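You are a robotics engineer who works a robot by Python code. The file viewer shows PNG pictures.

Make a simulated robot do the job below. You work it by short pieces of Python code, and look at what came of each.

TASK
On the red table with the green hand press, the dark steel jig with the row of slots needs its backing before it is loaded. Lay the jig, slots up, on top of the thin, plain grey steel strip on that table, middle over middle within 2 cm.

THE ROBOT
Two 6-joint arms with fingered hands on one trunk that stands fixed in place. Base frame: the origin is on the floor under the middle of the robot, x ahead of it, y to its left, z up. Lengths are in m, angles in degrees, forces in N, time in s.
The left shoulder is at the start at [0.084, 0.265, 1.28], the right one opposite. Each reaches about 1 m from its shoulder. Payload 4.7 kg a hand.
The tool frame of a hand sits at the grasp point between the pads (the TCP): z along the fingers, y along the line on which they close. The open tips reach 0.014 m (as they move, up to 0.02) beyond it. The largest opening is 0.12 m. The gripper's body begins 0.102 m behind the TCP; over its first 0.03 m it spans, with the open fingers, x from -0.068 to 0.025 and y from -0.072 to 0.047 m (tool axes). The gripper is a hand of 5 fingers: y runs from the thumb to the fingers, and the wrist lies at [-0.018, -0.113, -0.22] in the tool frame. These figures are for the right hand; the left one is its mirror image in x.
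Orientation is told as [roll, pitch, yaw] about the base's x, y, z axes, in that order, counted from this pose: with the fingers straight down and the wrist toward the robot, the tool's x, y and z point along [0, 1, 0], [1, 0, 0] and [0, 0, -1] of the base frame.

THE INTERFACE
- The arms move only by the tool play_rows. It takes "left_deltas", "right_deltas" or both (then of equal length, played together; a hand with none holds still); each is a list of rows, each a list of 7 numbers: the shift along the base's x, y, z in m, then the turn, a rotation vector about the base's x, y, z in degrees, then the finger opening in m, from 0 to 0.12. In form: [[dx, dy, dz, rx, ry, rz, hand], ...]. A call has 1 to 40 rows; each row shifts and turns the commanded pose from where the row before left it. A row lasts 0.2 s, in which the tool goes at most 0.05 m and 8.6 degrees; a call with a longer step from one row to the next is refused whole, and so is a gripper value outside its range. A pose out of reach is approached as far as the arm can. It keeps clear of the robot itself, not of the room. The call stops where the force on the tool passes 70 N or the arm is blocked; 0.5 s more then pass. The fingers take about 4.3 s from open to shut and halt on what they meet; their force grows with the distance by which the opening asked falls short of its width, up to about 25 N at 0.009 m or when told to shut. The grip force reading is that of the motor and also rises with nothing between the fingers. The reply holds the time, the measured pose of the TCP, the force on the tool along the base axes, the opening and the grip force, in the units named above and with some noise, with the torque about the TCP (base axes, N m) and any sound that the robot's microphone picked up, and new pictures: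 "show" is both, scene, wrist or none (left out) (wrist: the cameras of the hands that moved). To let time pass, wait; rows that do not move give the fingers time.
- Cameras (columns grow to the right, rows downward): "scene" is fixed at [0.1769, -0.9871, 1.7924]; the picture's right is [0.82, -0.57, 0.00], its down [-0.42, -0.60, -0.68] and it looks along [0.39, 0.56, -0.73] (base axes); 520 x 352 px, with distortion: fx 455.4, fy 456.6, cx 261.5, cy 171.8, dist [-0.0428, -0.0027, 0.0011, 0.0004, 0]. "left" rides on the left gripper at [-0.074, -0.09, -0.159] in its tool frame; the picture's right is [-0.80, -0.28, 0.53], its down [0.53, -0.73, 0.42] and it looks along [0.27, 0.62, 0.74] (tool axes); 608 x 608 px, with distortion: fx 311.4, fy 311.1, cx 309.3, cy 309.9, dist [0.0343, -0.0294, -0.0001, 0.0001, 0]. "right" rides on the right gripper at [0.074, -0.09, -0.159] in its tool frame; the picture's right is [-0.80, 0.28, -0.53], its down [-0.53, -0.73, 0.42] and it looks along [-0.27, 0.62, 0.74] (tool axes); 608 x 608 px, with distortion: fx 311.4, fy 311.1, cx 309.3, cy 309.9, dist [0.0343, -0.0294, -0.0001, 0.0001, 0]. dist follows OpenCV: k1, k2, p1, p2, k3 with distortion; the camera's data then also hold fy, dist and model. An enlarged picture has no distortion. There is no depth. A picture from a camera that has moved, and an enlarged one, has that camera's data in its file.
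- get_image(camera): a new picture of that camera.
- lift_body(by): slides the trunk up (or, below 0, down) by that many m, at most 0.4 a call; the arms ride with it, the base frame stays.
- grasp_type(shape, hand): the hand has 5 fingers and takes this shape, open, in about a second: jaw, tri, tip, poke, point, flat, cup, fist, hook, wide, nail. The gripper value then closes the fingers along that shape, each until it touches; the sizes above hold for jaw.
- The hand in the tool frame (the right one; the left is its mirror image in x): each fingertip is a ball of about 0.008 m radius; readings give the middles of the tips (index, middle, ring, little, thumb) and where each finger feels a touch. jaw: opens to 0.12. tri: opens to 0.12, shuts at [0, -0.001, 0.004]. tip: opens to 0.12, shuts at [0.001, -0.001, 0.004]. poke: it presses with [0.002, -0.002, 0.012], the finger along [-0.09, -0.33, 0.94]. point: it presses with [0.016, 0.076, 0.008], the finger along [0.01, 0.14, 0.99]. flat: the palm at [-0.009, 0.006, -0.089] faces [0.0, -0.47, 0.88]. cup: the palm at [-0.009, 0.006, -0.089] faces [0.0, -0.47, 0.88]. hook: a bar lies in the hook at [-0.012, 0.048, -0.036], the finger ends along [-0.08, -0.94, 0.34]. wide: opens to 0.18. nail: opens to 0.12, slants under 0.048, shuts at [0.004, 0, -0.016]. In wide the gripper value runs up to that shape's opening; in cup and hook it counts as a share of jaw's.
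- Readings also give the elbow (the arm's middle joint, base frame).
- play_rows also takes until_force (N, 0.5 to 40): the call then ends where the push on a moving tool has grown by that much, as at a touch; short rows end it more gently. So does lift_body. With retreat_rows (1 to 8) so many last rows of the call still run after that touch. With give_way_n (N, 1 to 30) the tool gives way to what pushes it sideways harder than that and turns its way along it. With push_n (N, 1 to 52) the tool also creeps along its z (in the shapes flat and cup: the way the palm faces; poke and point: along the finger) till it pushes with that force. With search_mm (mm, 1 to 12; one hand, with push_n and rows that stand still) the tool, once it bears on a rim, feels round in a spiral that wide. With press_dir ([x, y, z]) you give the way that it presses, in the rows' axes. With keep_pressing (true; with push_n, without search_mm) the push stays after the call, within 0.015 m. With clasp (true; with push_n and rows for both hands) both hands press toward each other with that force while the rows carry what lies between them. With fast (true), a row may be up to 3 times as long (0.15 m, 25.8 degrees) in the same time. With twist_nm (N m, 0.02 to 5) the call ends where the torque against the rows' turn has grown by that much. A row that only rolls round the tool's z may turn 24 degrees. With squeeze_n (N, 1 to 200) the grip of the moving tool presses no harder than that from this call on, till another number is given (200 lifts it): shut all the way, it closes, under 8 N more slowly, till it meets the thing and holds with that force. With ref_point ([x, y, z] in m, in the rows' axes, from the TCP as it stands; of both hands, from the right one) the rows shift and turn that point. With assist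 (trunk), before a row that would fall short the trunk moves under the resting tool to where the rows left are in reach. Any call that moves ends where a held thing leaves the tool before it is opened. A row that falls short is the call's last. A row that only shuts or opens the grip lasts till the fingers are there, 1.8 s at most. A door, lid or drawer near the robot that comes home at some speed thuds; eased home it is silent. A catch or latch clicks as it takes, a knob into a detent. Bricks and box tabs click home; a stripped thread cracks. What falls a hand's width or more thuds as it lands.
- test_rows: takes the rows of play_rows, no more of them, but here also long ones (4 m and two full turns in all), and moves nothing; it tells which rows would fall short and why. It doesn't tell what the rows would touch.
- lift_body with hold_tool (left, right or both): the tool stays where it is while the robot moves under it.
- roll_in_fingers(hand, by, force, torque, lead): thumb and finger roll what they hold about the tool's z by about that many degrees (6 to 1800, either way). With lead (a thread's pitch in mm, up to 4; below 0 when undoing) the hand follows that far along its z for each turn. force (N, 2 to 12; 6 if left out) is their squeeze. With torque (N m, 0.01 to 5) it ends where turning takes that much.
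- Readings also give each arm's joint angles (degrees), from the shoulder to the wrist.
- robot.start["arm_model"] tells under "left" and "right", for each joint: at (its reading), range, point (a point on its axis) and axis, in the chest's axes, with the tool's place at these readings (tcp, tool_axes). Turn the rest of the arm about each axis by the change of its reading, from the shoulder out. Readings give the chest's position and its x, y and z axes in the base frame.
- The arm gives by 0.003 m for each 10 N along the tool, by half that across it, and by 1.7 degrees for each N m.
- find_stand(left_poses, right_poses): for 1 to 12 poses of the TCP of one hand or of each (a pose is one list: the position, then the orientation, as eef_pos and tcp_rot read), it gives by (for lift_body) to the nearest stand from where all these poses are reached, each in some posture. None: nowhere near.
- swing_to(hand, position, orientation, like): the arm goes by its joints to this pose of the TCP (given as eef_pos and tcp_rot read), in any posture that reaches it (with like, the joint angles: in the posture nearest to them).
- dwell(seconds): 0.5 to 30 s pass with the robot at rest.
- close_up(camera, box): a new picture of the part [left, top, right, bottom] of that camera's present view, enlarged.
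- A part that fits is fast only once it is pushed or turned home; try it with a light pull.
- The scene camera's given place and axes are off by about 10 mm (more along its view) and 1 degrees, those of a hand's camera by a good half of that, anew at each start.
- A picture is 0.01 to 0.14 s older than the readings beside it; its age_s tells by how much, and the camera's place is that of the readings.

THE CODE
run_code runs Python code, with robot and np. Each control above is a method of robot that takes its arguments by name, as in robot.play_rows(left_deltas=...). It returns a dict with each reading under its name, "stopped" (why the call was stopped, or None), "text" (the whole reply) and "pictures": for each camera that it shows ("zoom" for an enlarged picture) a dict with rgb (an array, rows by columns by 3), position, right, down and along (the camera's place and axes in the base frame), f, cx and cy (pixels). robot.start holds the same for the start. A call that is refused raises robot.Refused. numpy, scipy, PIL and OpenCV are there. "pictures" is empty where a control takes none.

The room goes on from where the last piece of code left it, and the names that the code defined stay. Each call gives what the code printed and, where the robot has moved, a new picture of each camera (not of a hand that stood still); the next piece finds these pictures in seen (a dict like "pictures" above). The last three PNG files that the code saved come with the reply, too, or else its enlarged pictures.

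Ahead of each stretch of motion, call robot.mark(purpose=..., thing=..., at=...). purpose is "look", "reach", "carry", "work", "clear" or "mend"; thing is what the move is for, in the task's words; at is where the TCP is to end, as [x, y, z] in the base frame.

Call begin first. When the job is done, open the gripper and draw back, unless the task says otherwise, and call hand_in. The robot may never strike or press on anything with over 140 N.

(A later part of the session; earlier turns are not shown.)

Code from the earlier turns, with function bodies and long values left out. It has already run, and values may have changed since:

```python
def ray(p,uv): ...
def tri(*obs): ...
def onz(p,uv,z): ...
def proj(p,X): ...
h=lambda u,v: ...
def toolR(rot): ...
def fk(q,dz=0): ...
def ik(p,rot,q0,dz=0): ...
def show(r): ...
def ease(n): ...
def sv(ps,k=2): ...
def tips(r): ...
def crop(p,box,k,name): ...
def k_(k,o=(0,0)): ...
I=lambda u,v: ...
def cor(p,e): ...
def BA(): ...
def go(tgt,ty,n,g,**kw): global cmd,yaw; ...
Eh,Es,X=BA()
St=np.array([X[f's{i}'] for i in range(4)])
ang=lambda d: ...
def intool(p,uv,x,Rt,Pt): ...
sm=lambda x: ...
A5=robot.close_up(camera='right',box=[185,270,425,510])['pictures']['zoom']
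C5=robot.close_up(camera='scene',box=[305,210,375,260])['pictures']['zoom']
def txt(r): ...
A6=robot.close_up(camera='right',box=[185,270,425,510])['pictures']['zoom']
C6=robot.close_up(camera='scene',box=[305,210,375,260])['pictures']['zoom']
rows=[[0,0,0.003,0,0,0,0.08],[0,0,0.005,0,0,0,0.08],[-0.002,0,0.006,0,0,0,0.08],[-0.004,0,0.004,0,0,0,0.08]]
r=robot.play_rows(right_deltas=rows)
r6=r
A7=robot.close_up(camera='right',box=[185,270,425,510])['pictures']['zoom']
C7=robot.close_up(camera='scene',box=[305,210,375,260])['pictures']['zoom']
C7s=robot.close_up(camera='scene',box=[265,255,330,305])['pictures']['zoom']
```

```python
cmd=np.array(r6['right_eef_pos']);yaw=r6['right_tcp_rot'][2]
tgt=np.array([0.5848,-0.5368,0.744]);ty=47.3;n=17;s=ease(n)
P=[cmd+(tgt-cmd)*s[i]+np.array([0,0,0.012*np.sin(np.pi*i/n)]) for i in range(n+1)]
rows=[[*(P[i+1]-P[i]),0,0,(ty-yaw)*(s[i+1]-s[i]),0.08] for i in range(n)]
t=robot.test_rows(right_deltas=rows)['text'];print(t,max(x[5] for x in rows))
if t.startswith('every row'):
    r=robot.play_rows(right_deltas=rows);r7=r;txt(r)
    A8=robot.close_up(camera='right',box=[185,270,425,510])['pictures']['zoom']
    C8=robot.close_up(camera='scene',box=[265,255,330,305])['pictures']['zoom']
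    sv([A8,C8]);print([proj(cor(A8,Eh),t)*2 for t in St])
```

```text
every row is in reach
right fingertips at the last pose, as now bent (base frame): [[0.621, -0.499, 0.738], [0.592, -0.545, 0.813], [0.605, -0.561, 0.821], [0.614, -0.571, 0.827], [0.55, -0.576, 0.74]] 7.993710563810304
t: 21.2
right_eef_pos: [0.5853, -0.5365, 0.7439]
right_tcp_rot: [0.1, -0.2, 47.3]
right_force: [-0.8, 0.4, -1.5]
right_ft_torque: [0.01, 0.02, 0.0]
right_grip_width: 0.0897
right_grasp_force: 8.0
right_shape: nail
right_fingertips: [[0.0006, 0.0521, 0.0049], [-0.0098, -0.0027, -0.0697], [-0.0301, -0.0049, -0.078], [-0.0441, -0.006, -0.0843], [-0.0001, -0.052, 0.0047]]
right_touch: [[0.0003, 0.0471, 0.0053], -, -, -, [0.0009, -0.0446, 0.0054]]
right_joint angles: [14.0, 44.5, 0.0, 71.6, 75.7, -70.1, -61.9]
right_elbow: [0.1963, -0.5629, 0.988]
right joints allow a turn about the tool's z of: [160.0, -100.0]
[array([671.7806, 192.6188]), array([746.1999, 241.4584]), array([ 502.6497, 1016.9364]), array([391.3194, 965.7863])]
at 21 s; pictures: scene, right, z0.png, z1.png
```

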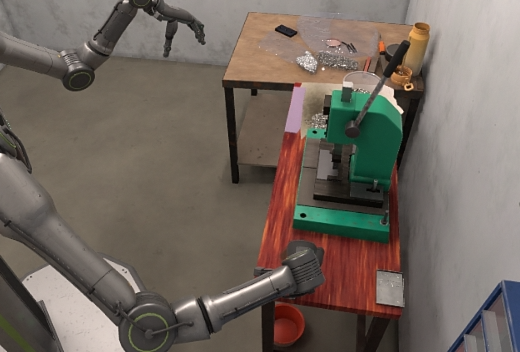

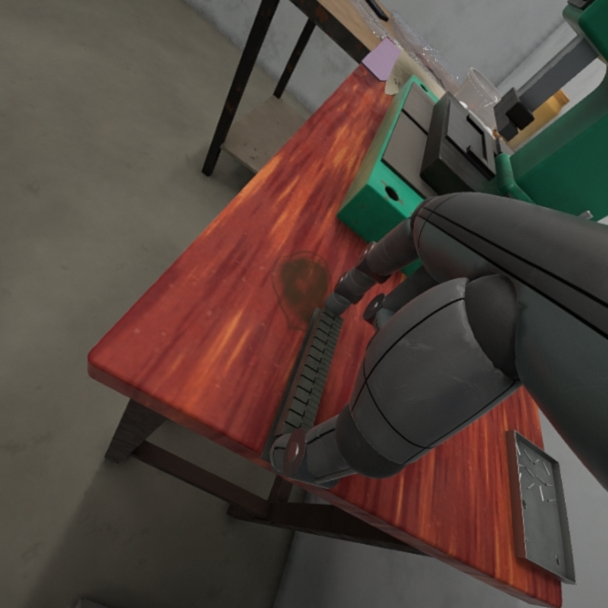

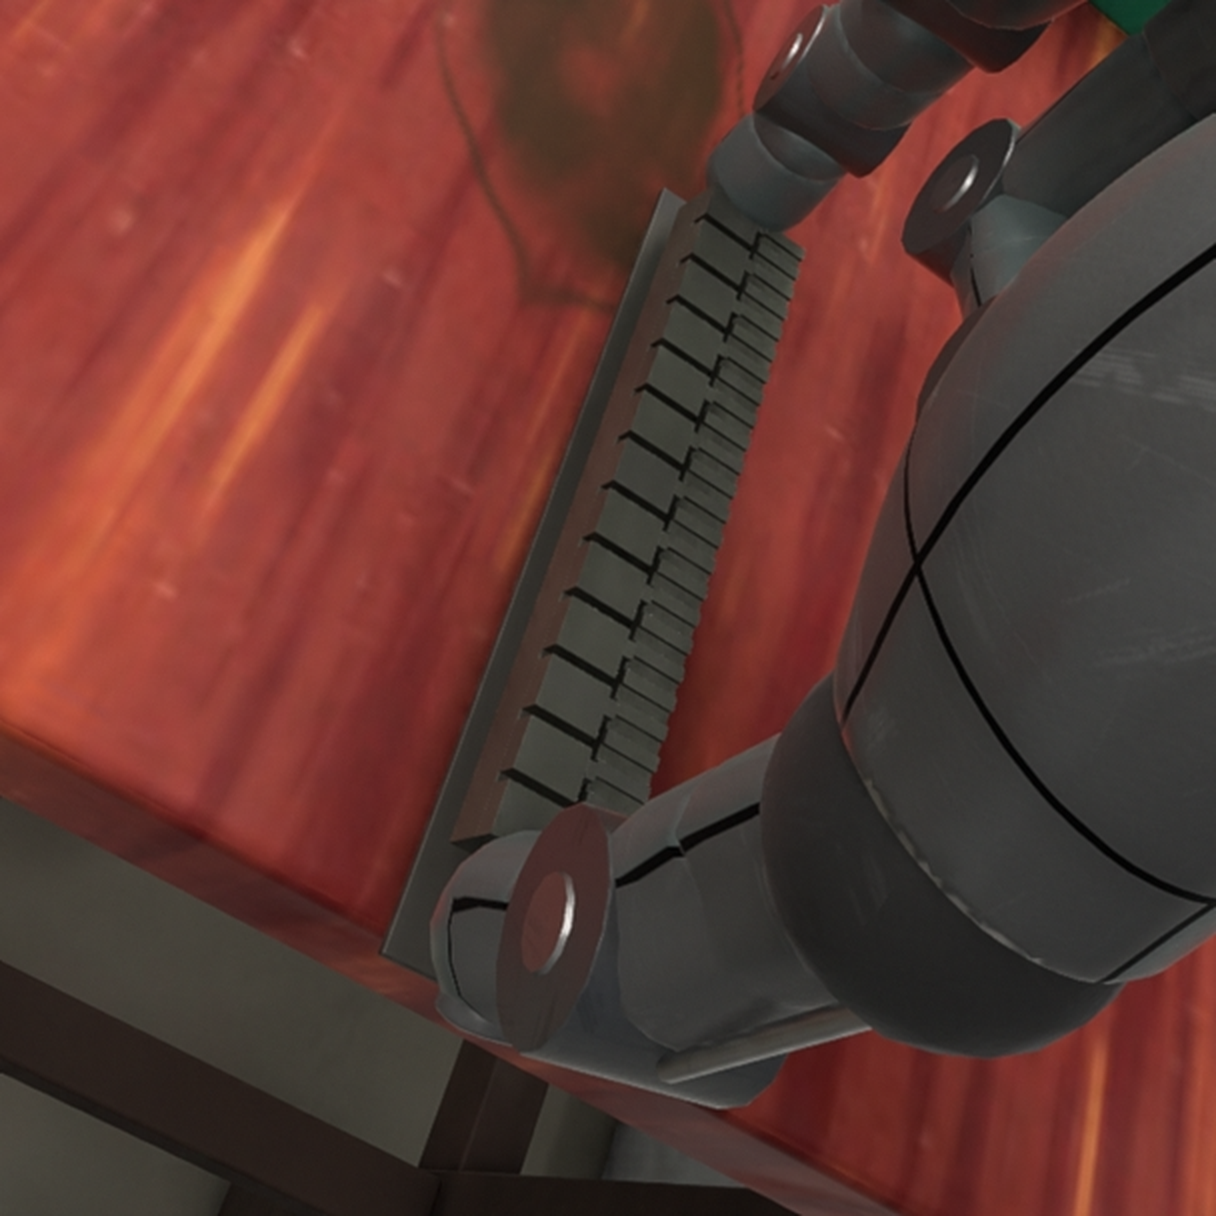

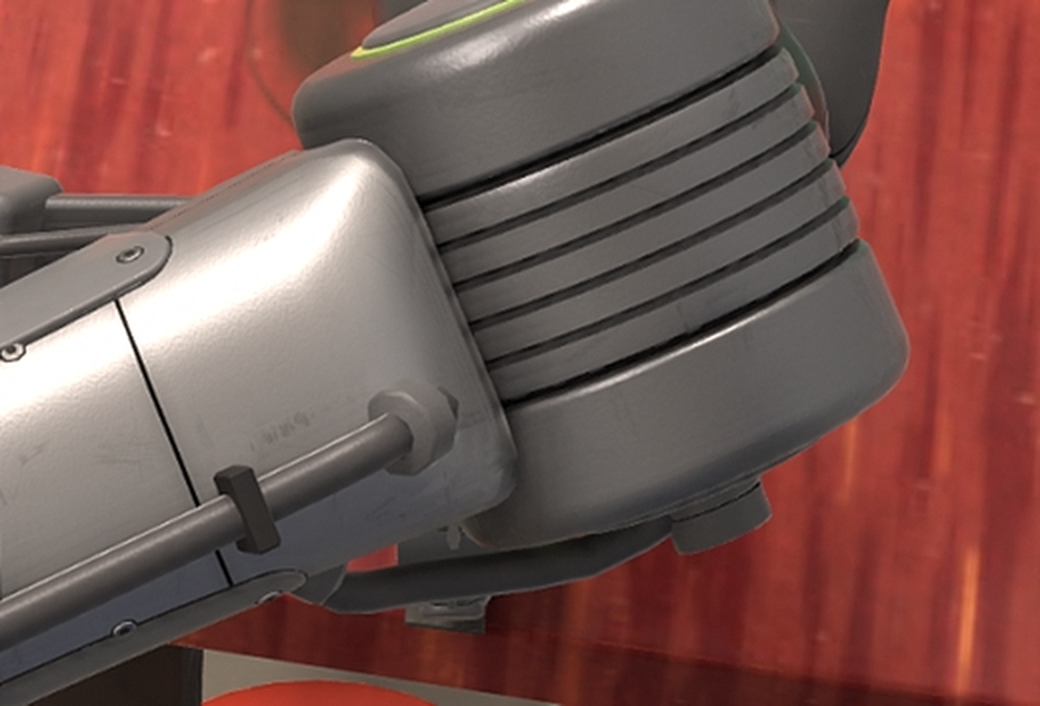

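```python
Rt=toolR(r7['right_tcp_rot']);Pt=np.array(r7['right_eef_pos']);c8=cor(A8,Eh)
for zs in [0.7205,0.722]:
    a,b=[Rt.T@(onz(c8,h(*uv),zs)-Pt) for uv in [(665,188),(383,952)]];print('strip edge',a,b,np.linalg.norm(a-b),'mid',(a+b)/2-[0.007,0,0])
for zj in [0.7305,0.7315]:
    a,b=[Rt.T@(onz(c8,h(*uv),zj)-Pt) for uv in [(680,208),(451,841)]];print('jig edge',a,b,np.linalg.norm(a-b),'mid',(a+b)/2-[0.0084,0,0])
```

```text
strip edge [0.0075 0.0566 0.0236] [ 0.0081 -0.0552  0.0232] 0.11184126671602516 mid [0.0008 0.0007 0.0234]
strip edge [0.008  0.0553 0.0221] [ 0.0087 -0.0556  0.0217] 0.11087138175110926 mid [ 0.0014 -0.0001  0.0219]
jig edge [0.0081 0.0464 0.0136] [ 0.009  -0.0448  0.0133] 0.09122263267531656 mid [0.0001 0.0008 0.0134]
jig edge [0.0085 0.0455 0.0126] [ 0.0093 -0.0451  0.0123] 0.09066288477943568 mid [0.0005 0.0002 0.0124]
at 21 s; pictures: none, as the robot has not moved
```

```python
rows=[[-0.0004,0.0004,-0.003,0,0,0,0.08],[-0.0001,0.0001,-0.003,0,0,0,0.08],[0,0,-0.002,0,0,0,0.08]]+[[0,0,-0.001,0,0,0,0.08]]*7
r=robot.play_rows(right_deltas=rows,until_force=2.0);r8=r;txt(r)
A9=robot.close_up(camera='right',box=[185,270,425,510])['pictures']['zoom'];sv([A9])
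```

```text
t: 23.2
right_eef_pos: [0.5863, -0.5374, 0.7347]
right_tcp_rot: [0.1, -0.2, 47.3]
right_force: [0.4, 0.2, 0.5]
right_ft_torque: [0.02, -0.01, 0.01]
right_grip_width: 0.0896
right_grasp_force: 8.2
right_shape: nail
right_fingertips: [[0.0004, 0.0537, 0.0055], [-0.0098, -0.0027, -0.0697], [-0.0301, -0.0049, -0.078], [-0.0441, -0.006, -0.0843], [-0.0001, -0.052, 0.0047]]
right_touch: [[0.0002, 0.0472, 0.0046], -, -, -, [-0.0001, -0.0446, 0.0038]]
right_joint angles: [14.1, 43.9, 0.0, 70.3, 75.5, -69.7, -63.0]
right_elbow: [0.1986, -0.5568, 0.9881]
right joints allow a turn about the tool's z of: [170.0, -100.0]
stopped in row 8 (right hand): the force on the tool changed by as much as was asked; the commanded pose now lies on the row's line, as far along as the tool got
at 23 s; pictures: scene, right, z0.png
```

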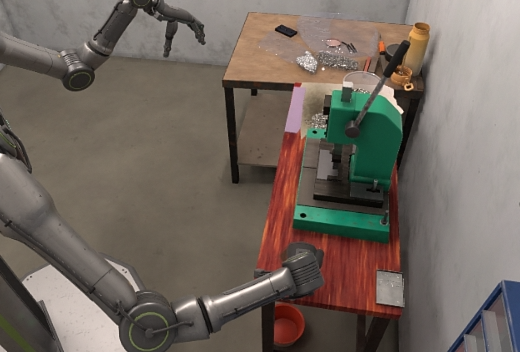

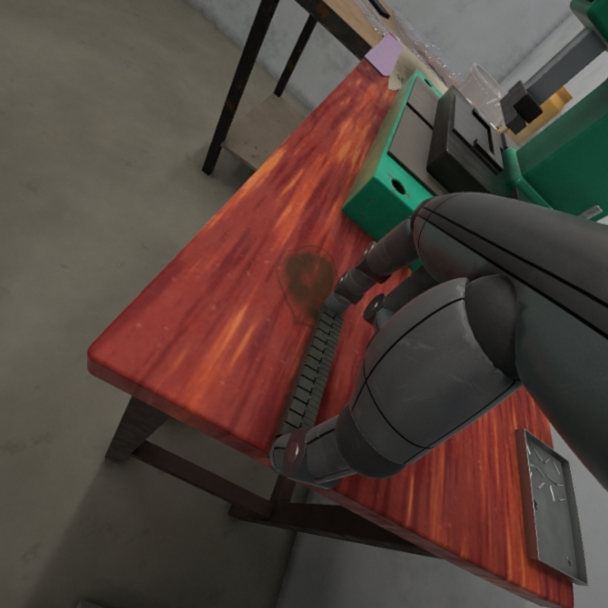

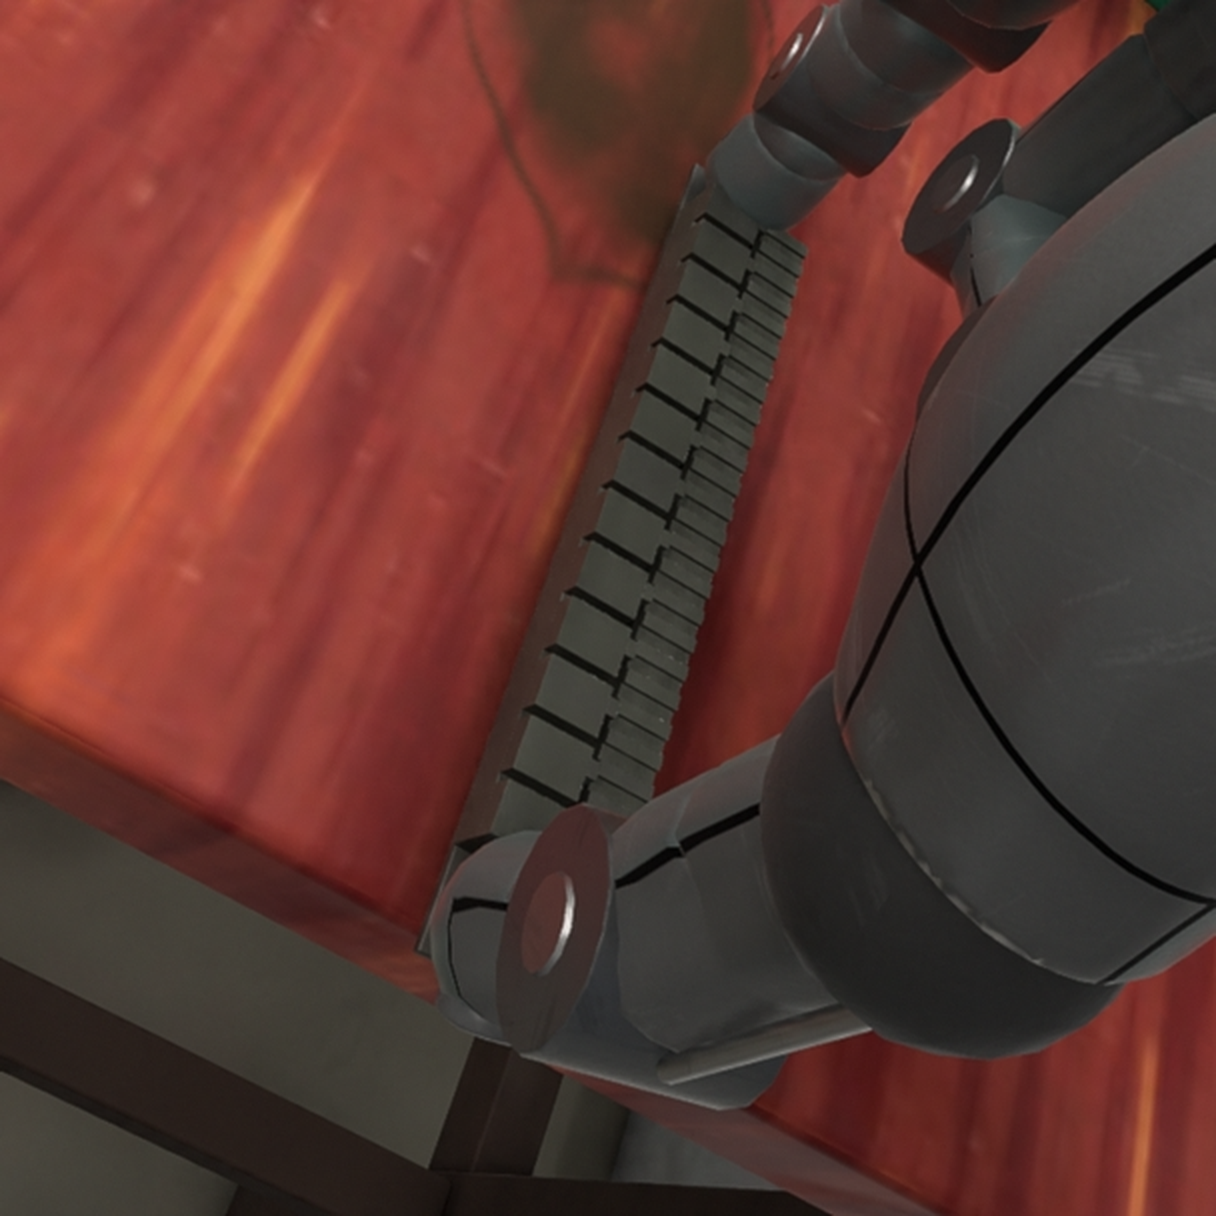

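```python
robot.mark(purpose='clear',thing='the dark steel jig on the strip',at=[0.51,-0.50,0.86])
r=robot.play_rows(right_deltas=[[0,0,0,0,0,0,0.106]]);txt(r)
if r['right_grip_width']>0.1:
    p0=np.array(r['right_eef_pos']);tgt=np.array([0.51,-0.50,0.86]);n=10
    P=[np.r_[(p0+(tgt-p0)*sm((i-3)/7))[:2],p0[2]+(tgt[2]-p0[2])*sm(i/n)] for i in range(n+1)]
    Y=[-27*sm((i-3)/7) for i in range(n+1)]
    r=robot.play_rows(right_deltas=[[*(P[i+1]-P[i]),0,0,Y[i+1]-Y[i],0.115] for i in range(n)]);txt(r)
A10=robot.close_up(camera='right',box=[190,240,370,420])['pictures']['zoom']
C10=robot.close_up(camera='scene',box=[265,255,330,305])['pictures']['zoom']
D10=robot.close_up(camera='scene',box=[240,190,420,330])['pictures']['zoom']
sv([A10,C10,D10])
```

```text
t: 24.9
right_eef_pos: [0.5845, -0.5363, 0.7342]
right_tcp_rot: [0.1, -0.2, 47.3]
right_force: [-0.8, -0.2, -0.3]
right_mean force: [0.04, 0.02, 0.03]
right_ft_torque: [-0.04, 0.0, 0.01]
right_grip_width: 0.1062
right_grasp_force: 0.0
right_shape: nail
right_fingertips: [[-0.0001, 0.0608, 0.0057], [-0.0111, -0.0054, -0.0568], [-0.0303, -0.0086, -0.0676], [-0.0435, -0.0088, -0.0748], [-0.0001, -0.0616, 0.0043]]
right_joint angles: [14.0, 43.9, 0.0, 70.4, 75.4, -69.6, -62.9]
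right_elbow: [0.2018, -0.556, 0.9878]
right joints allow a turn about the tool's z of: [170.0, -100.0]
t: 27.4
right_eef_pos: [0.5107, -0.4983, 0.8606]
right_tcp_rot: [-0.1, 0.0, 20.0]
right_force: [0.4, 0.4, 0.4]
right_ft_torque: [0.04, 0.02, 0.0]
right_grip_width: 0.1101
right_grasp_force: 0.0
right_shape: nail
right_fingertips: [[0.0, 0.064, 0.0042], [-0.011, -0.0054, -0.055], [-0.0299, -0.008, -0.0661], [-0.0423, -0.01, -0.0747], [-0.0005, -0.0667, 0.0031]]
right_joint angles: [-2.1, 57.6, 0.0, 111.9, 60.1, -62.5, -2.4]
right_elbow: [0.0891, -0.6277, 1.0472]
right joints allow a turn about the tool's z of: [80.0, -90.0]
at 27 s; pictures: scene, right, z0.png, z1.png, z2.png
```

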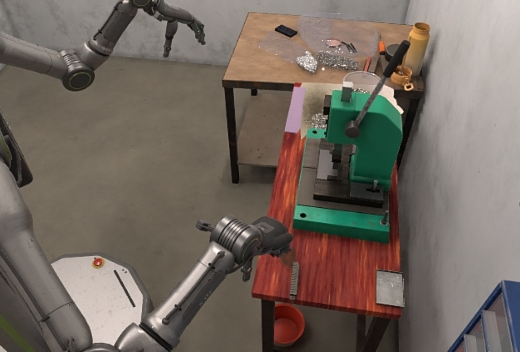

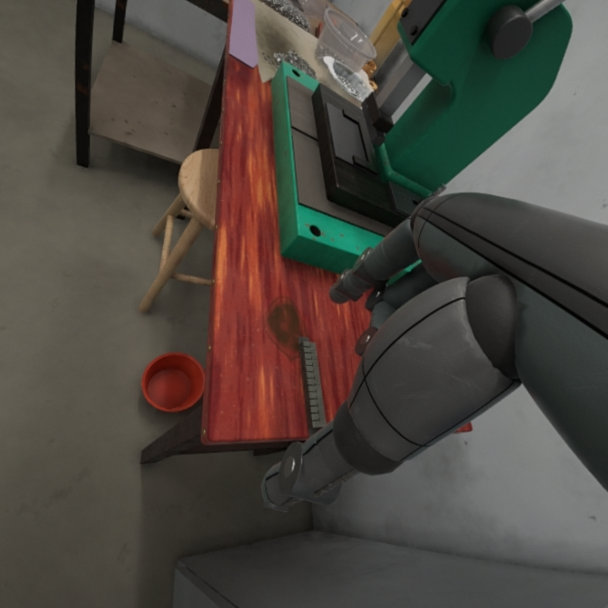

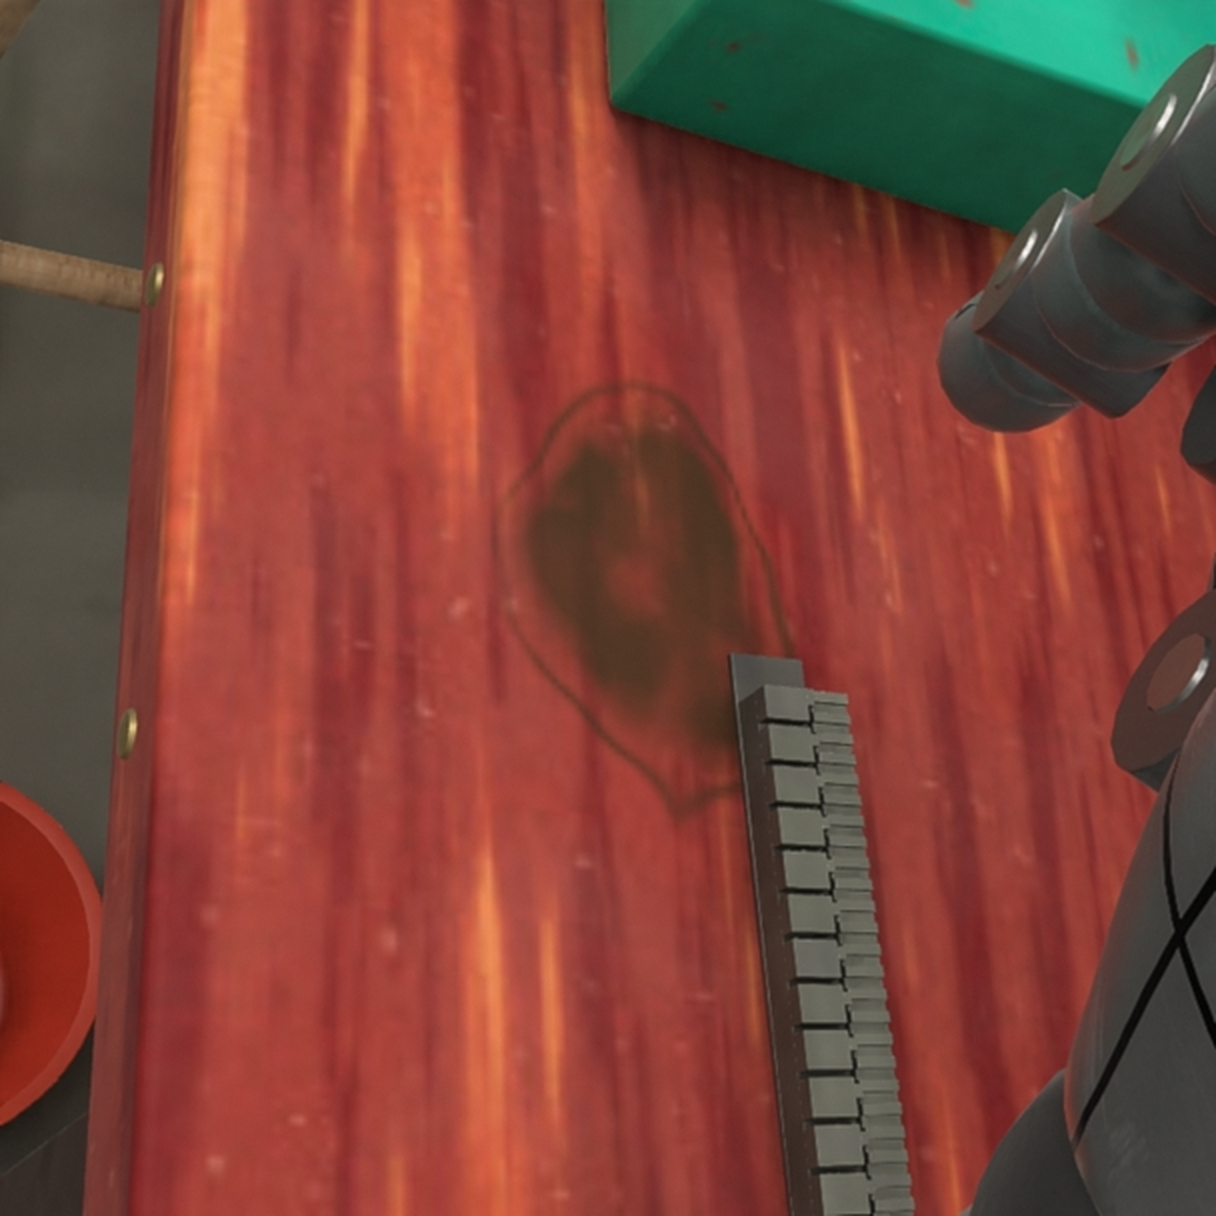

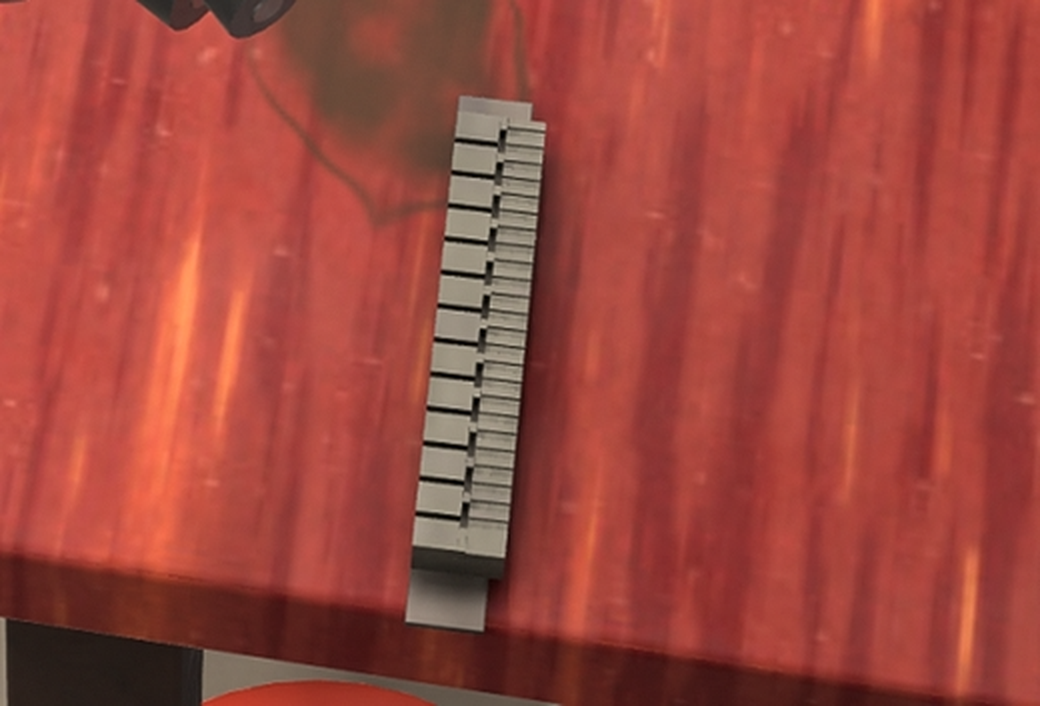

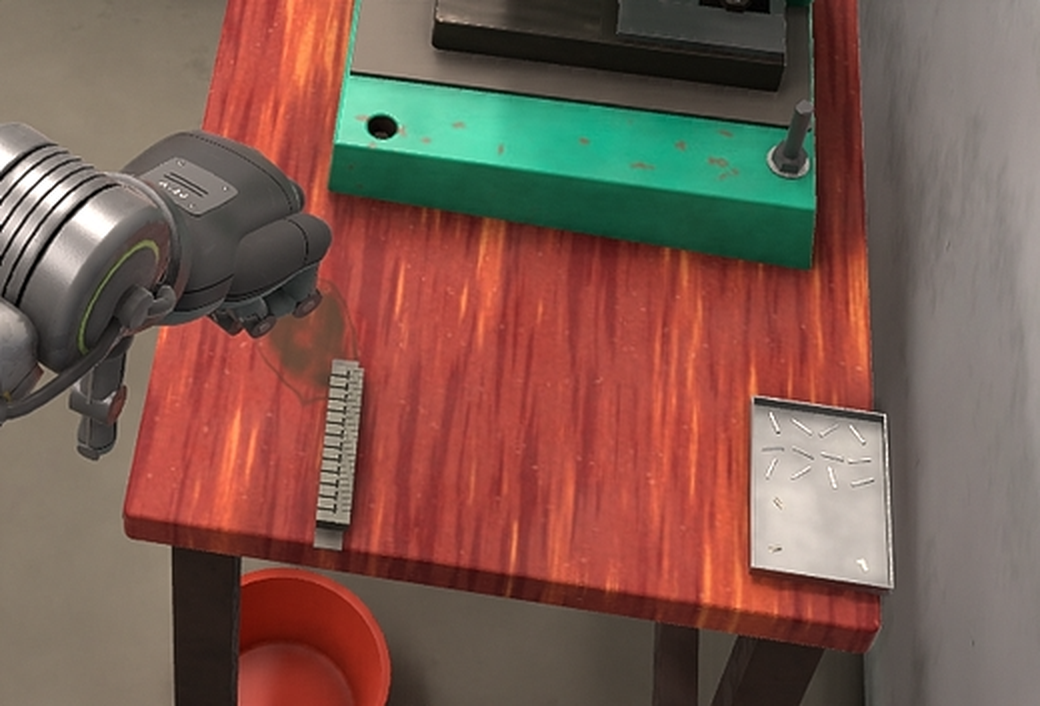

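```python
c=cor(C10,Es)
s_=np.mean([onz(c,h(*uv),0.722) for uv in [(459,96),(532,103),(484,631),(406,622)]],0)
j_=np.mean([onz(c,h(*uv),0.7305) for uv in [(457,111),(547,123),(505,558),(413,545)]],0)
print(s_,j_,np.linalg.norm((j_-s_)[:2]))
```

```text
[ 0.5848 -0.5369  0.722 ] [ 0.5864 -0.5373  0.7305] 0.0016624861256554493
at 27 s; pictures: none, as the robot has not moved
```

Request:
hand_in()

```text
Handed in.
```

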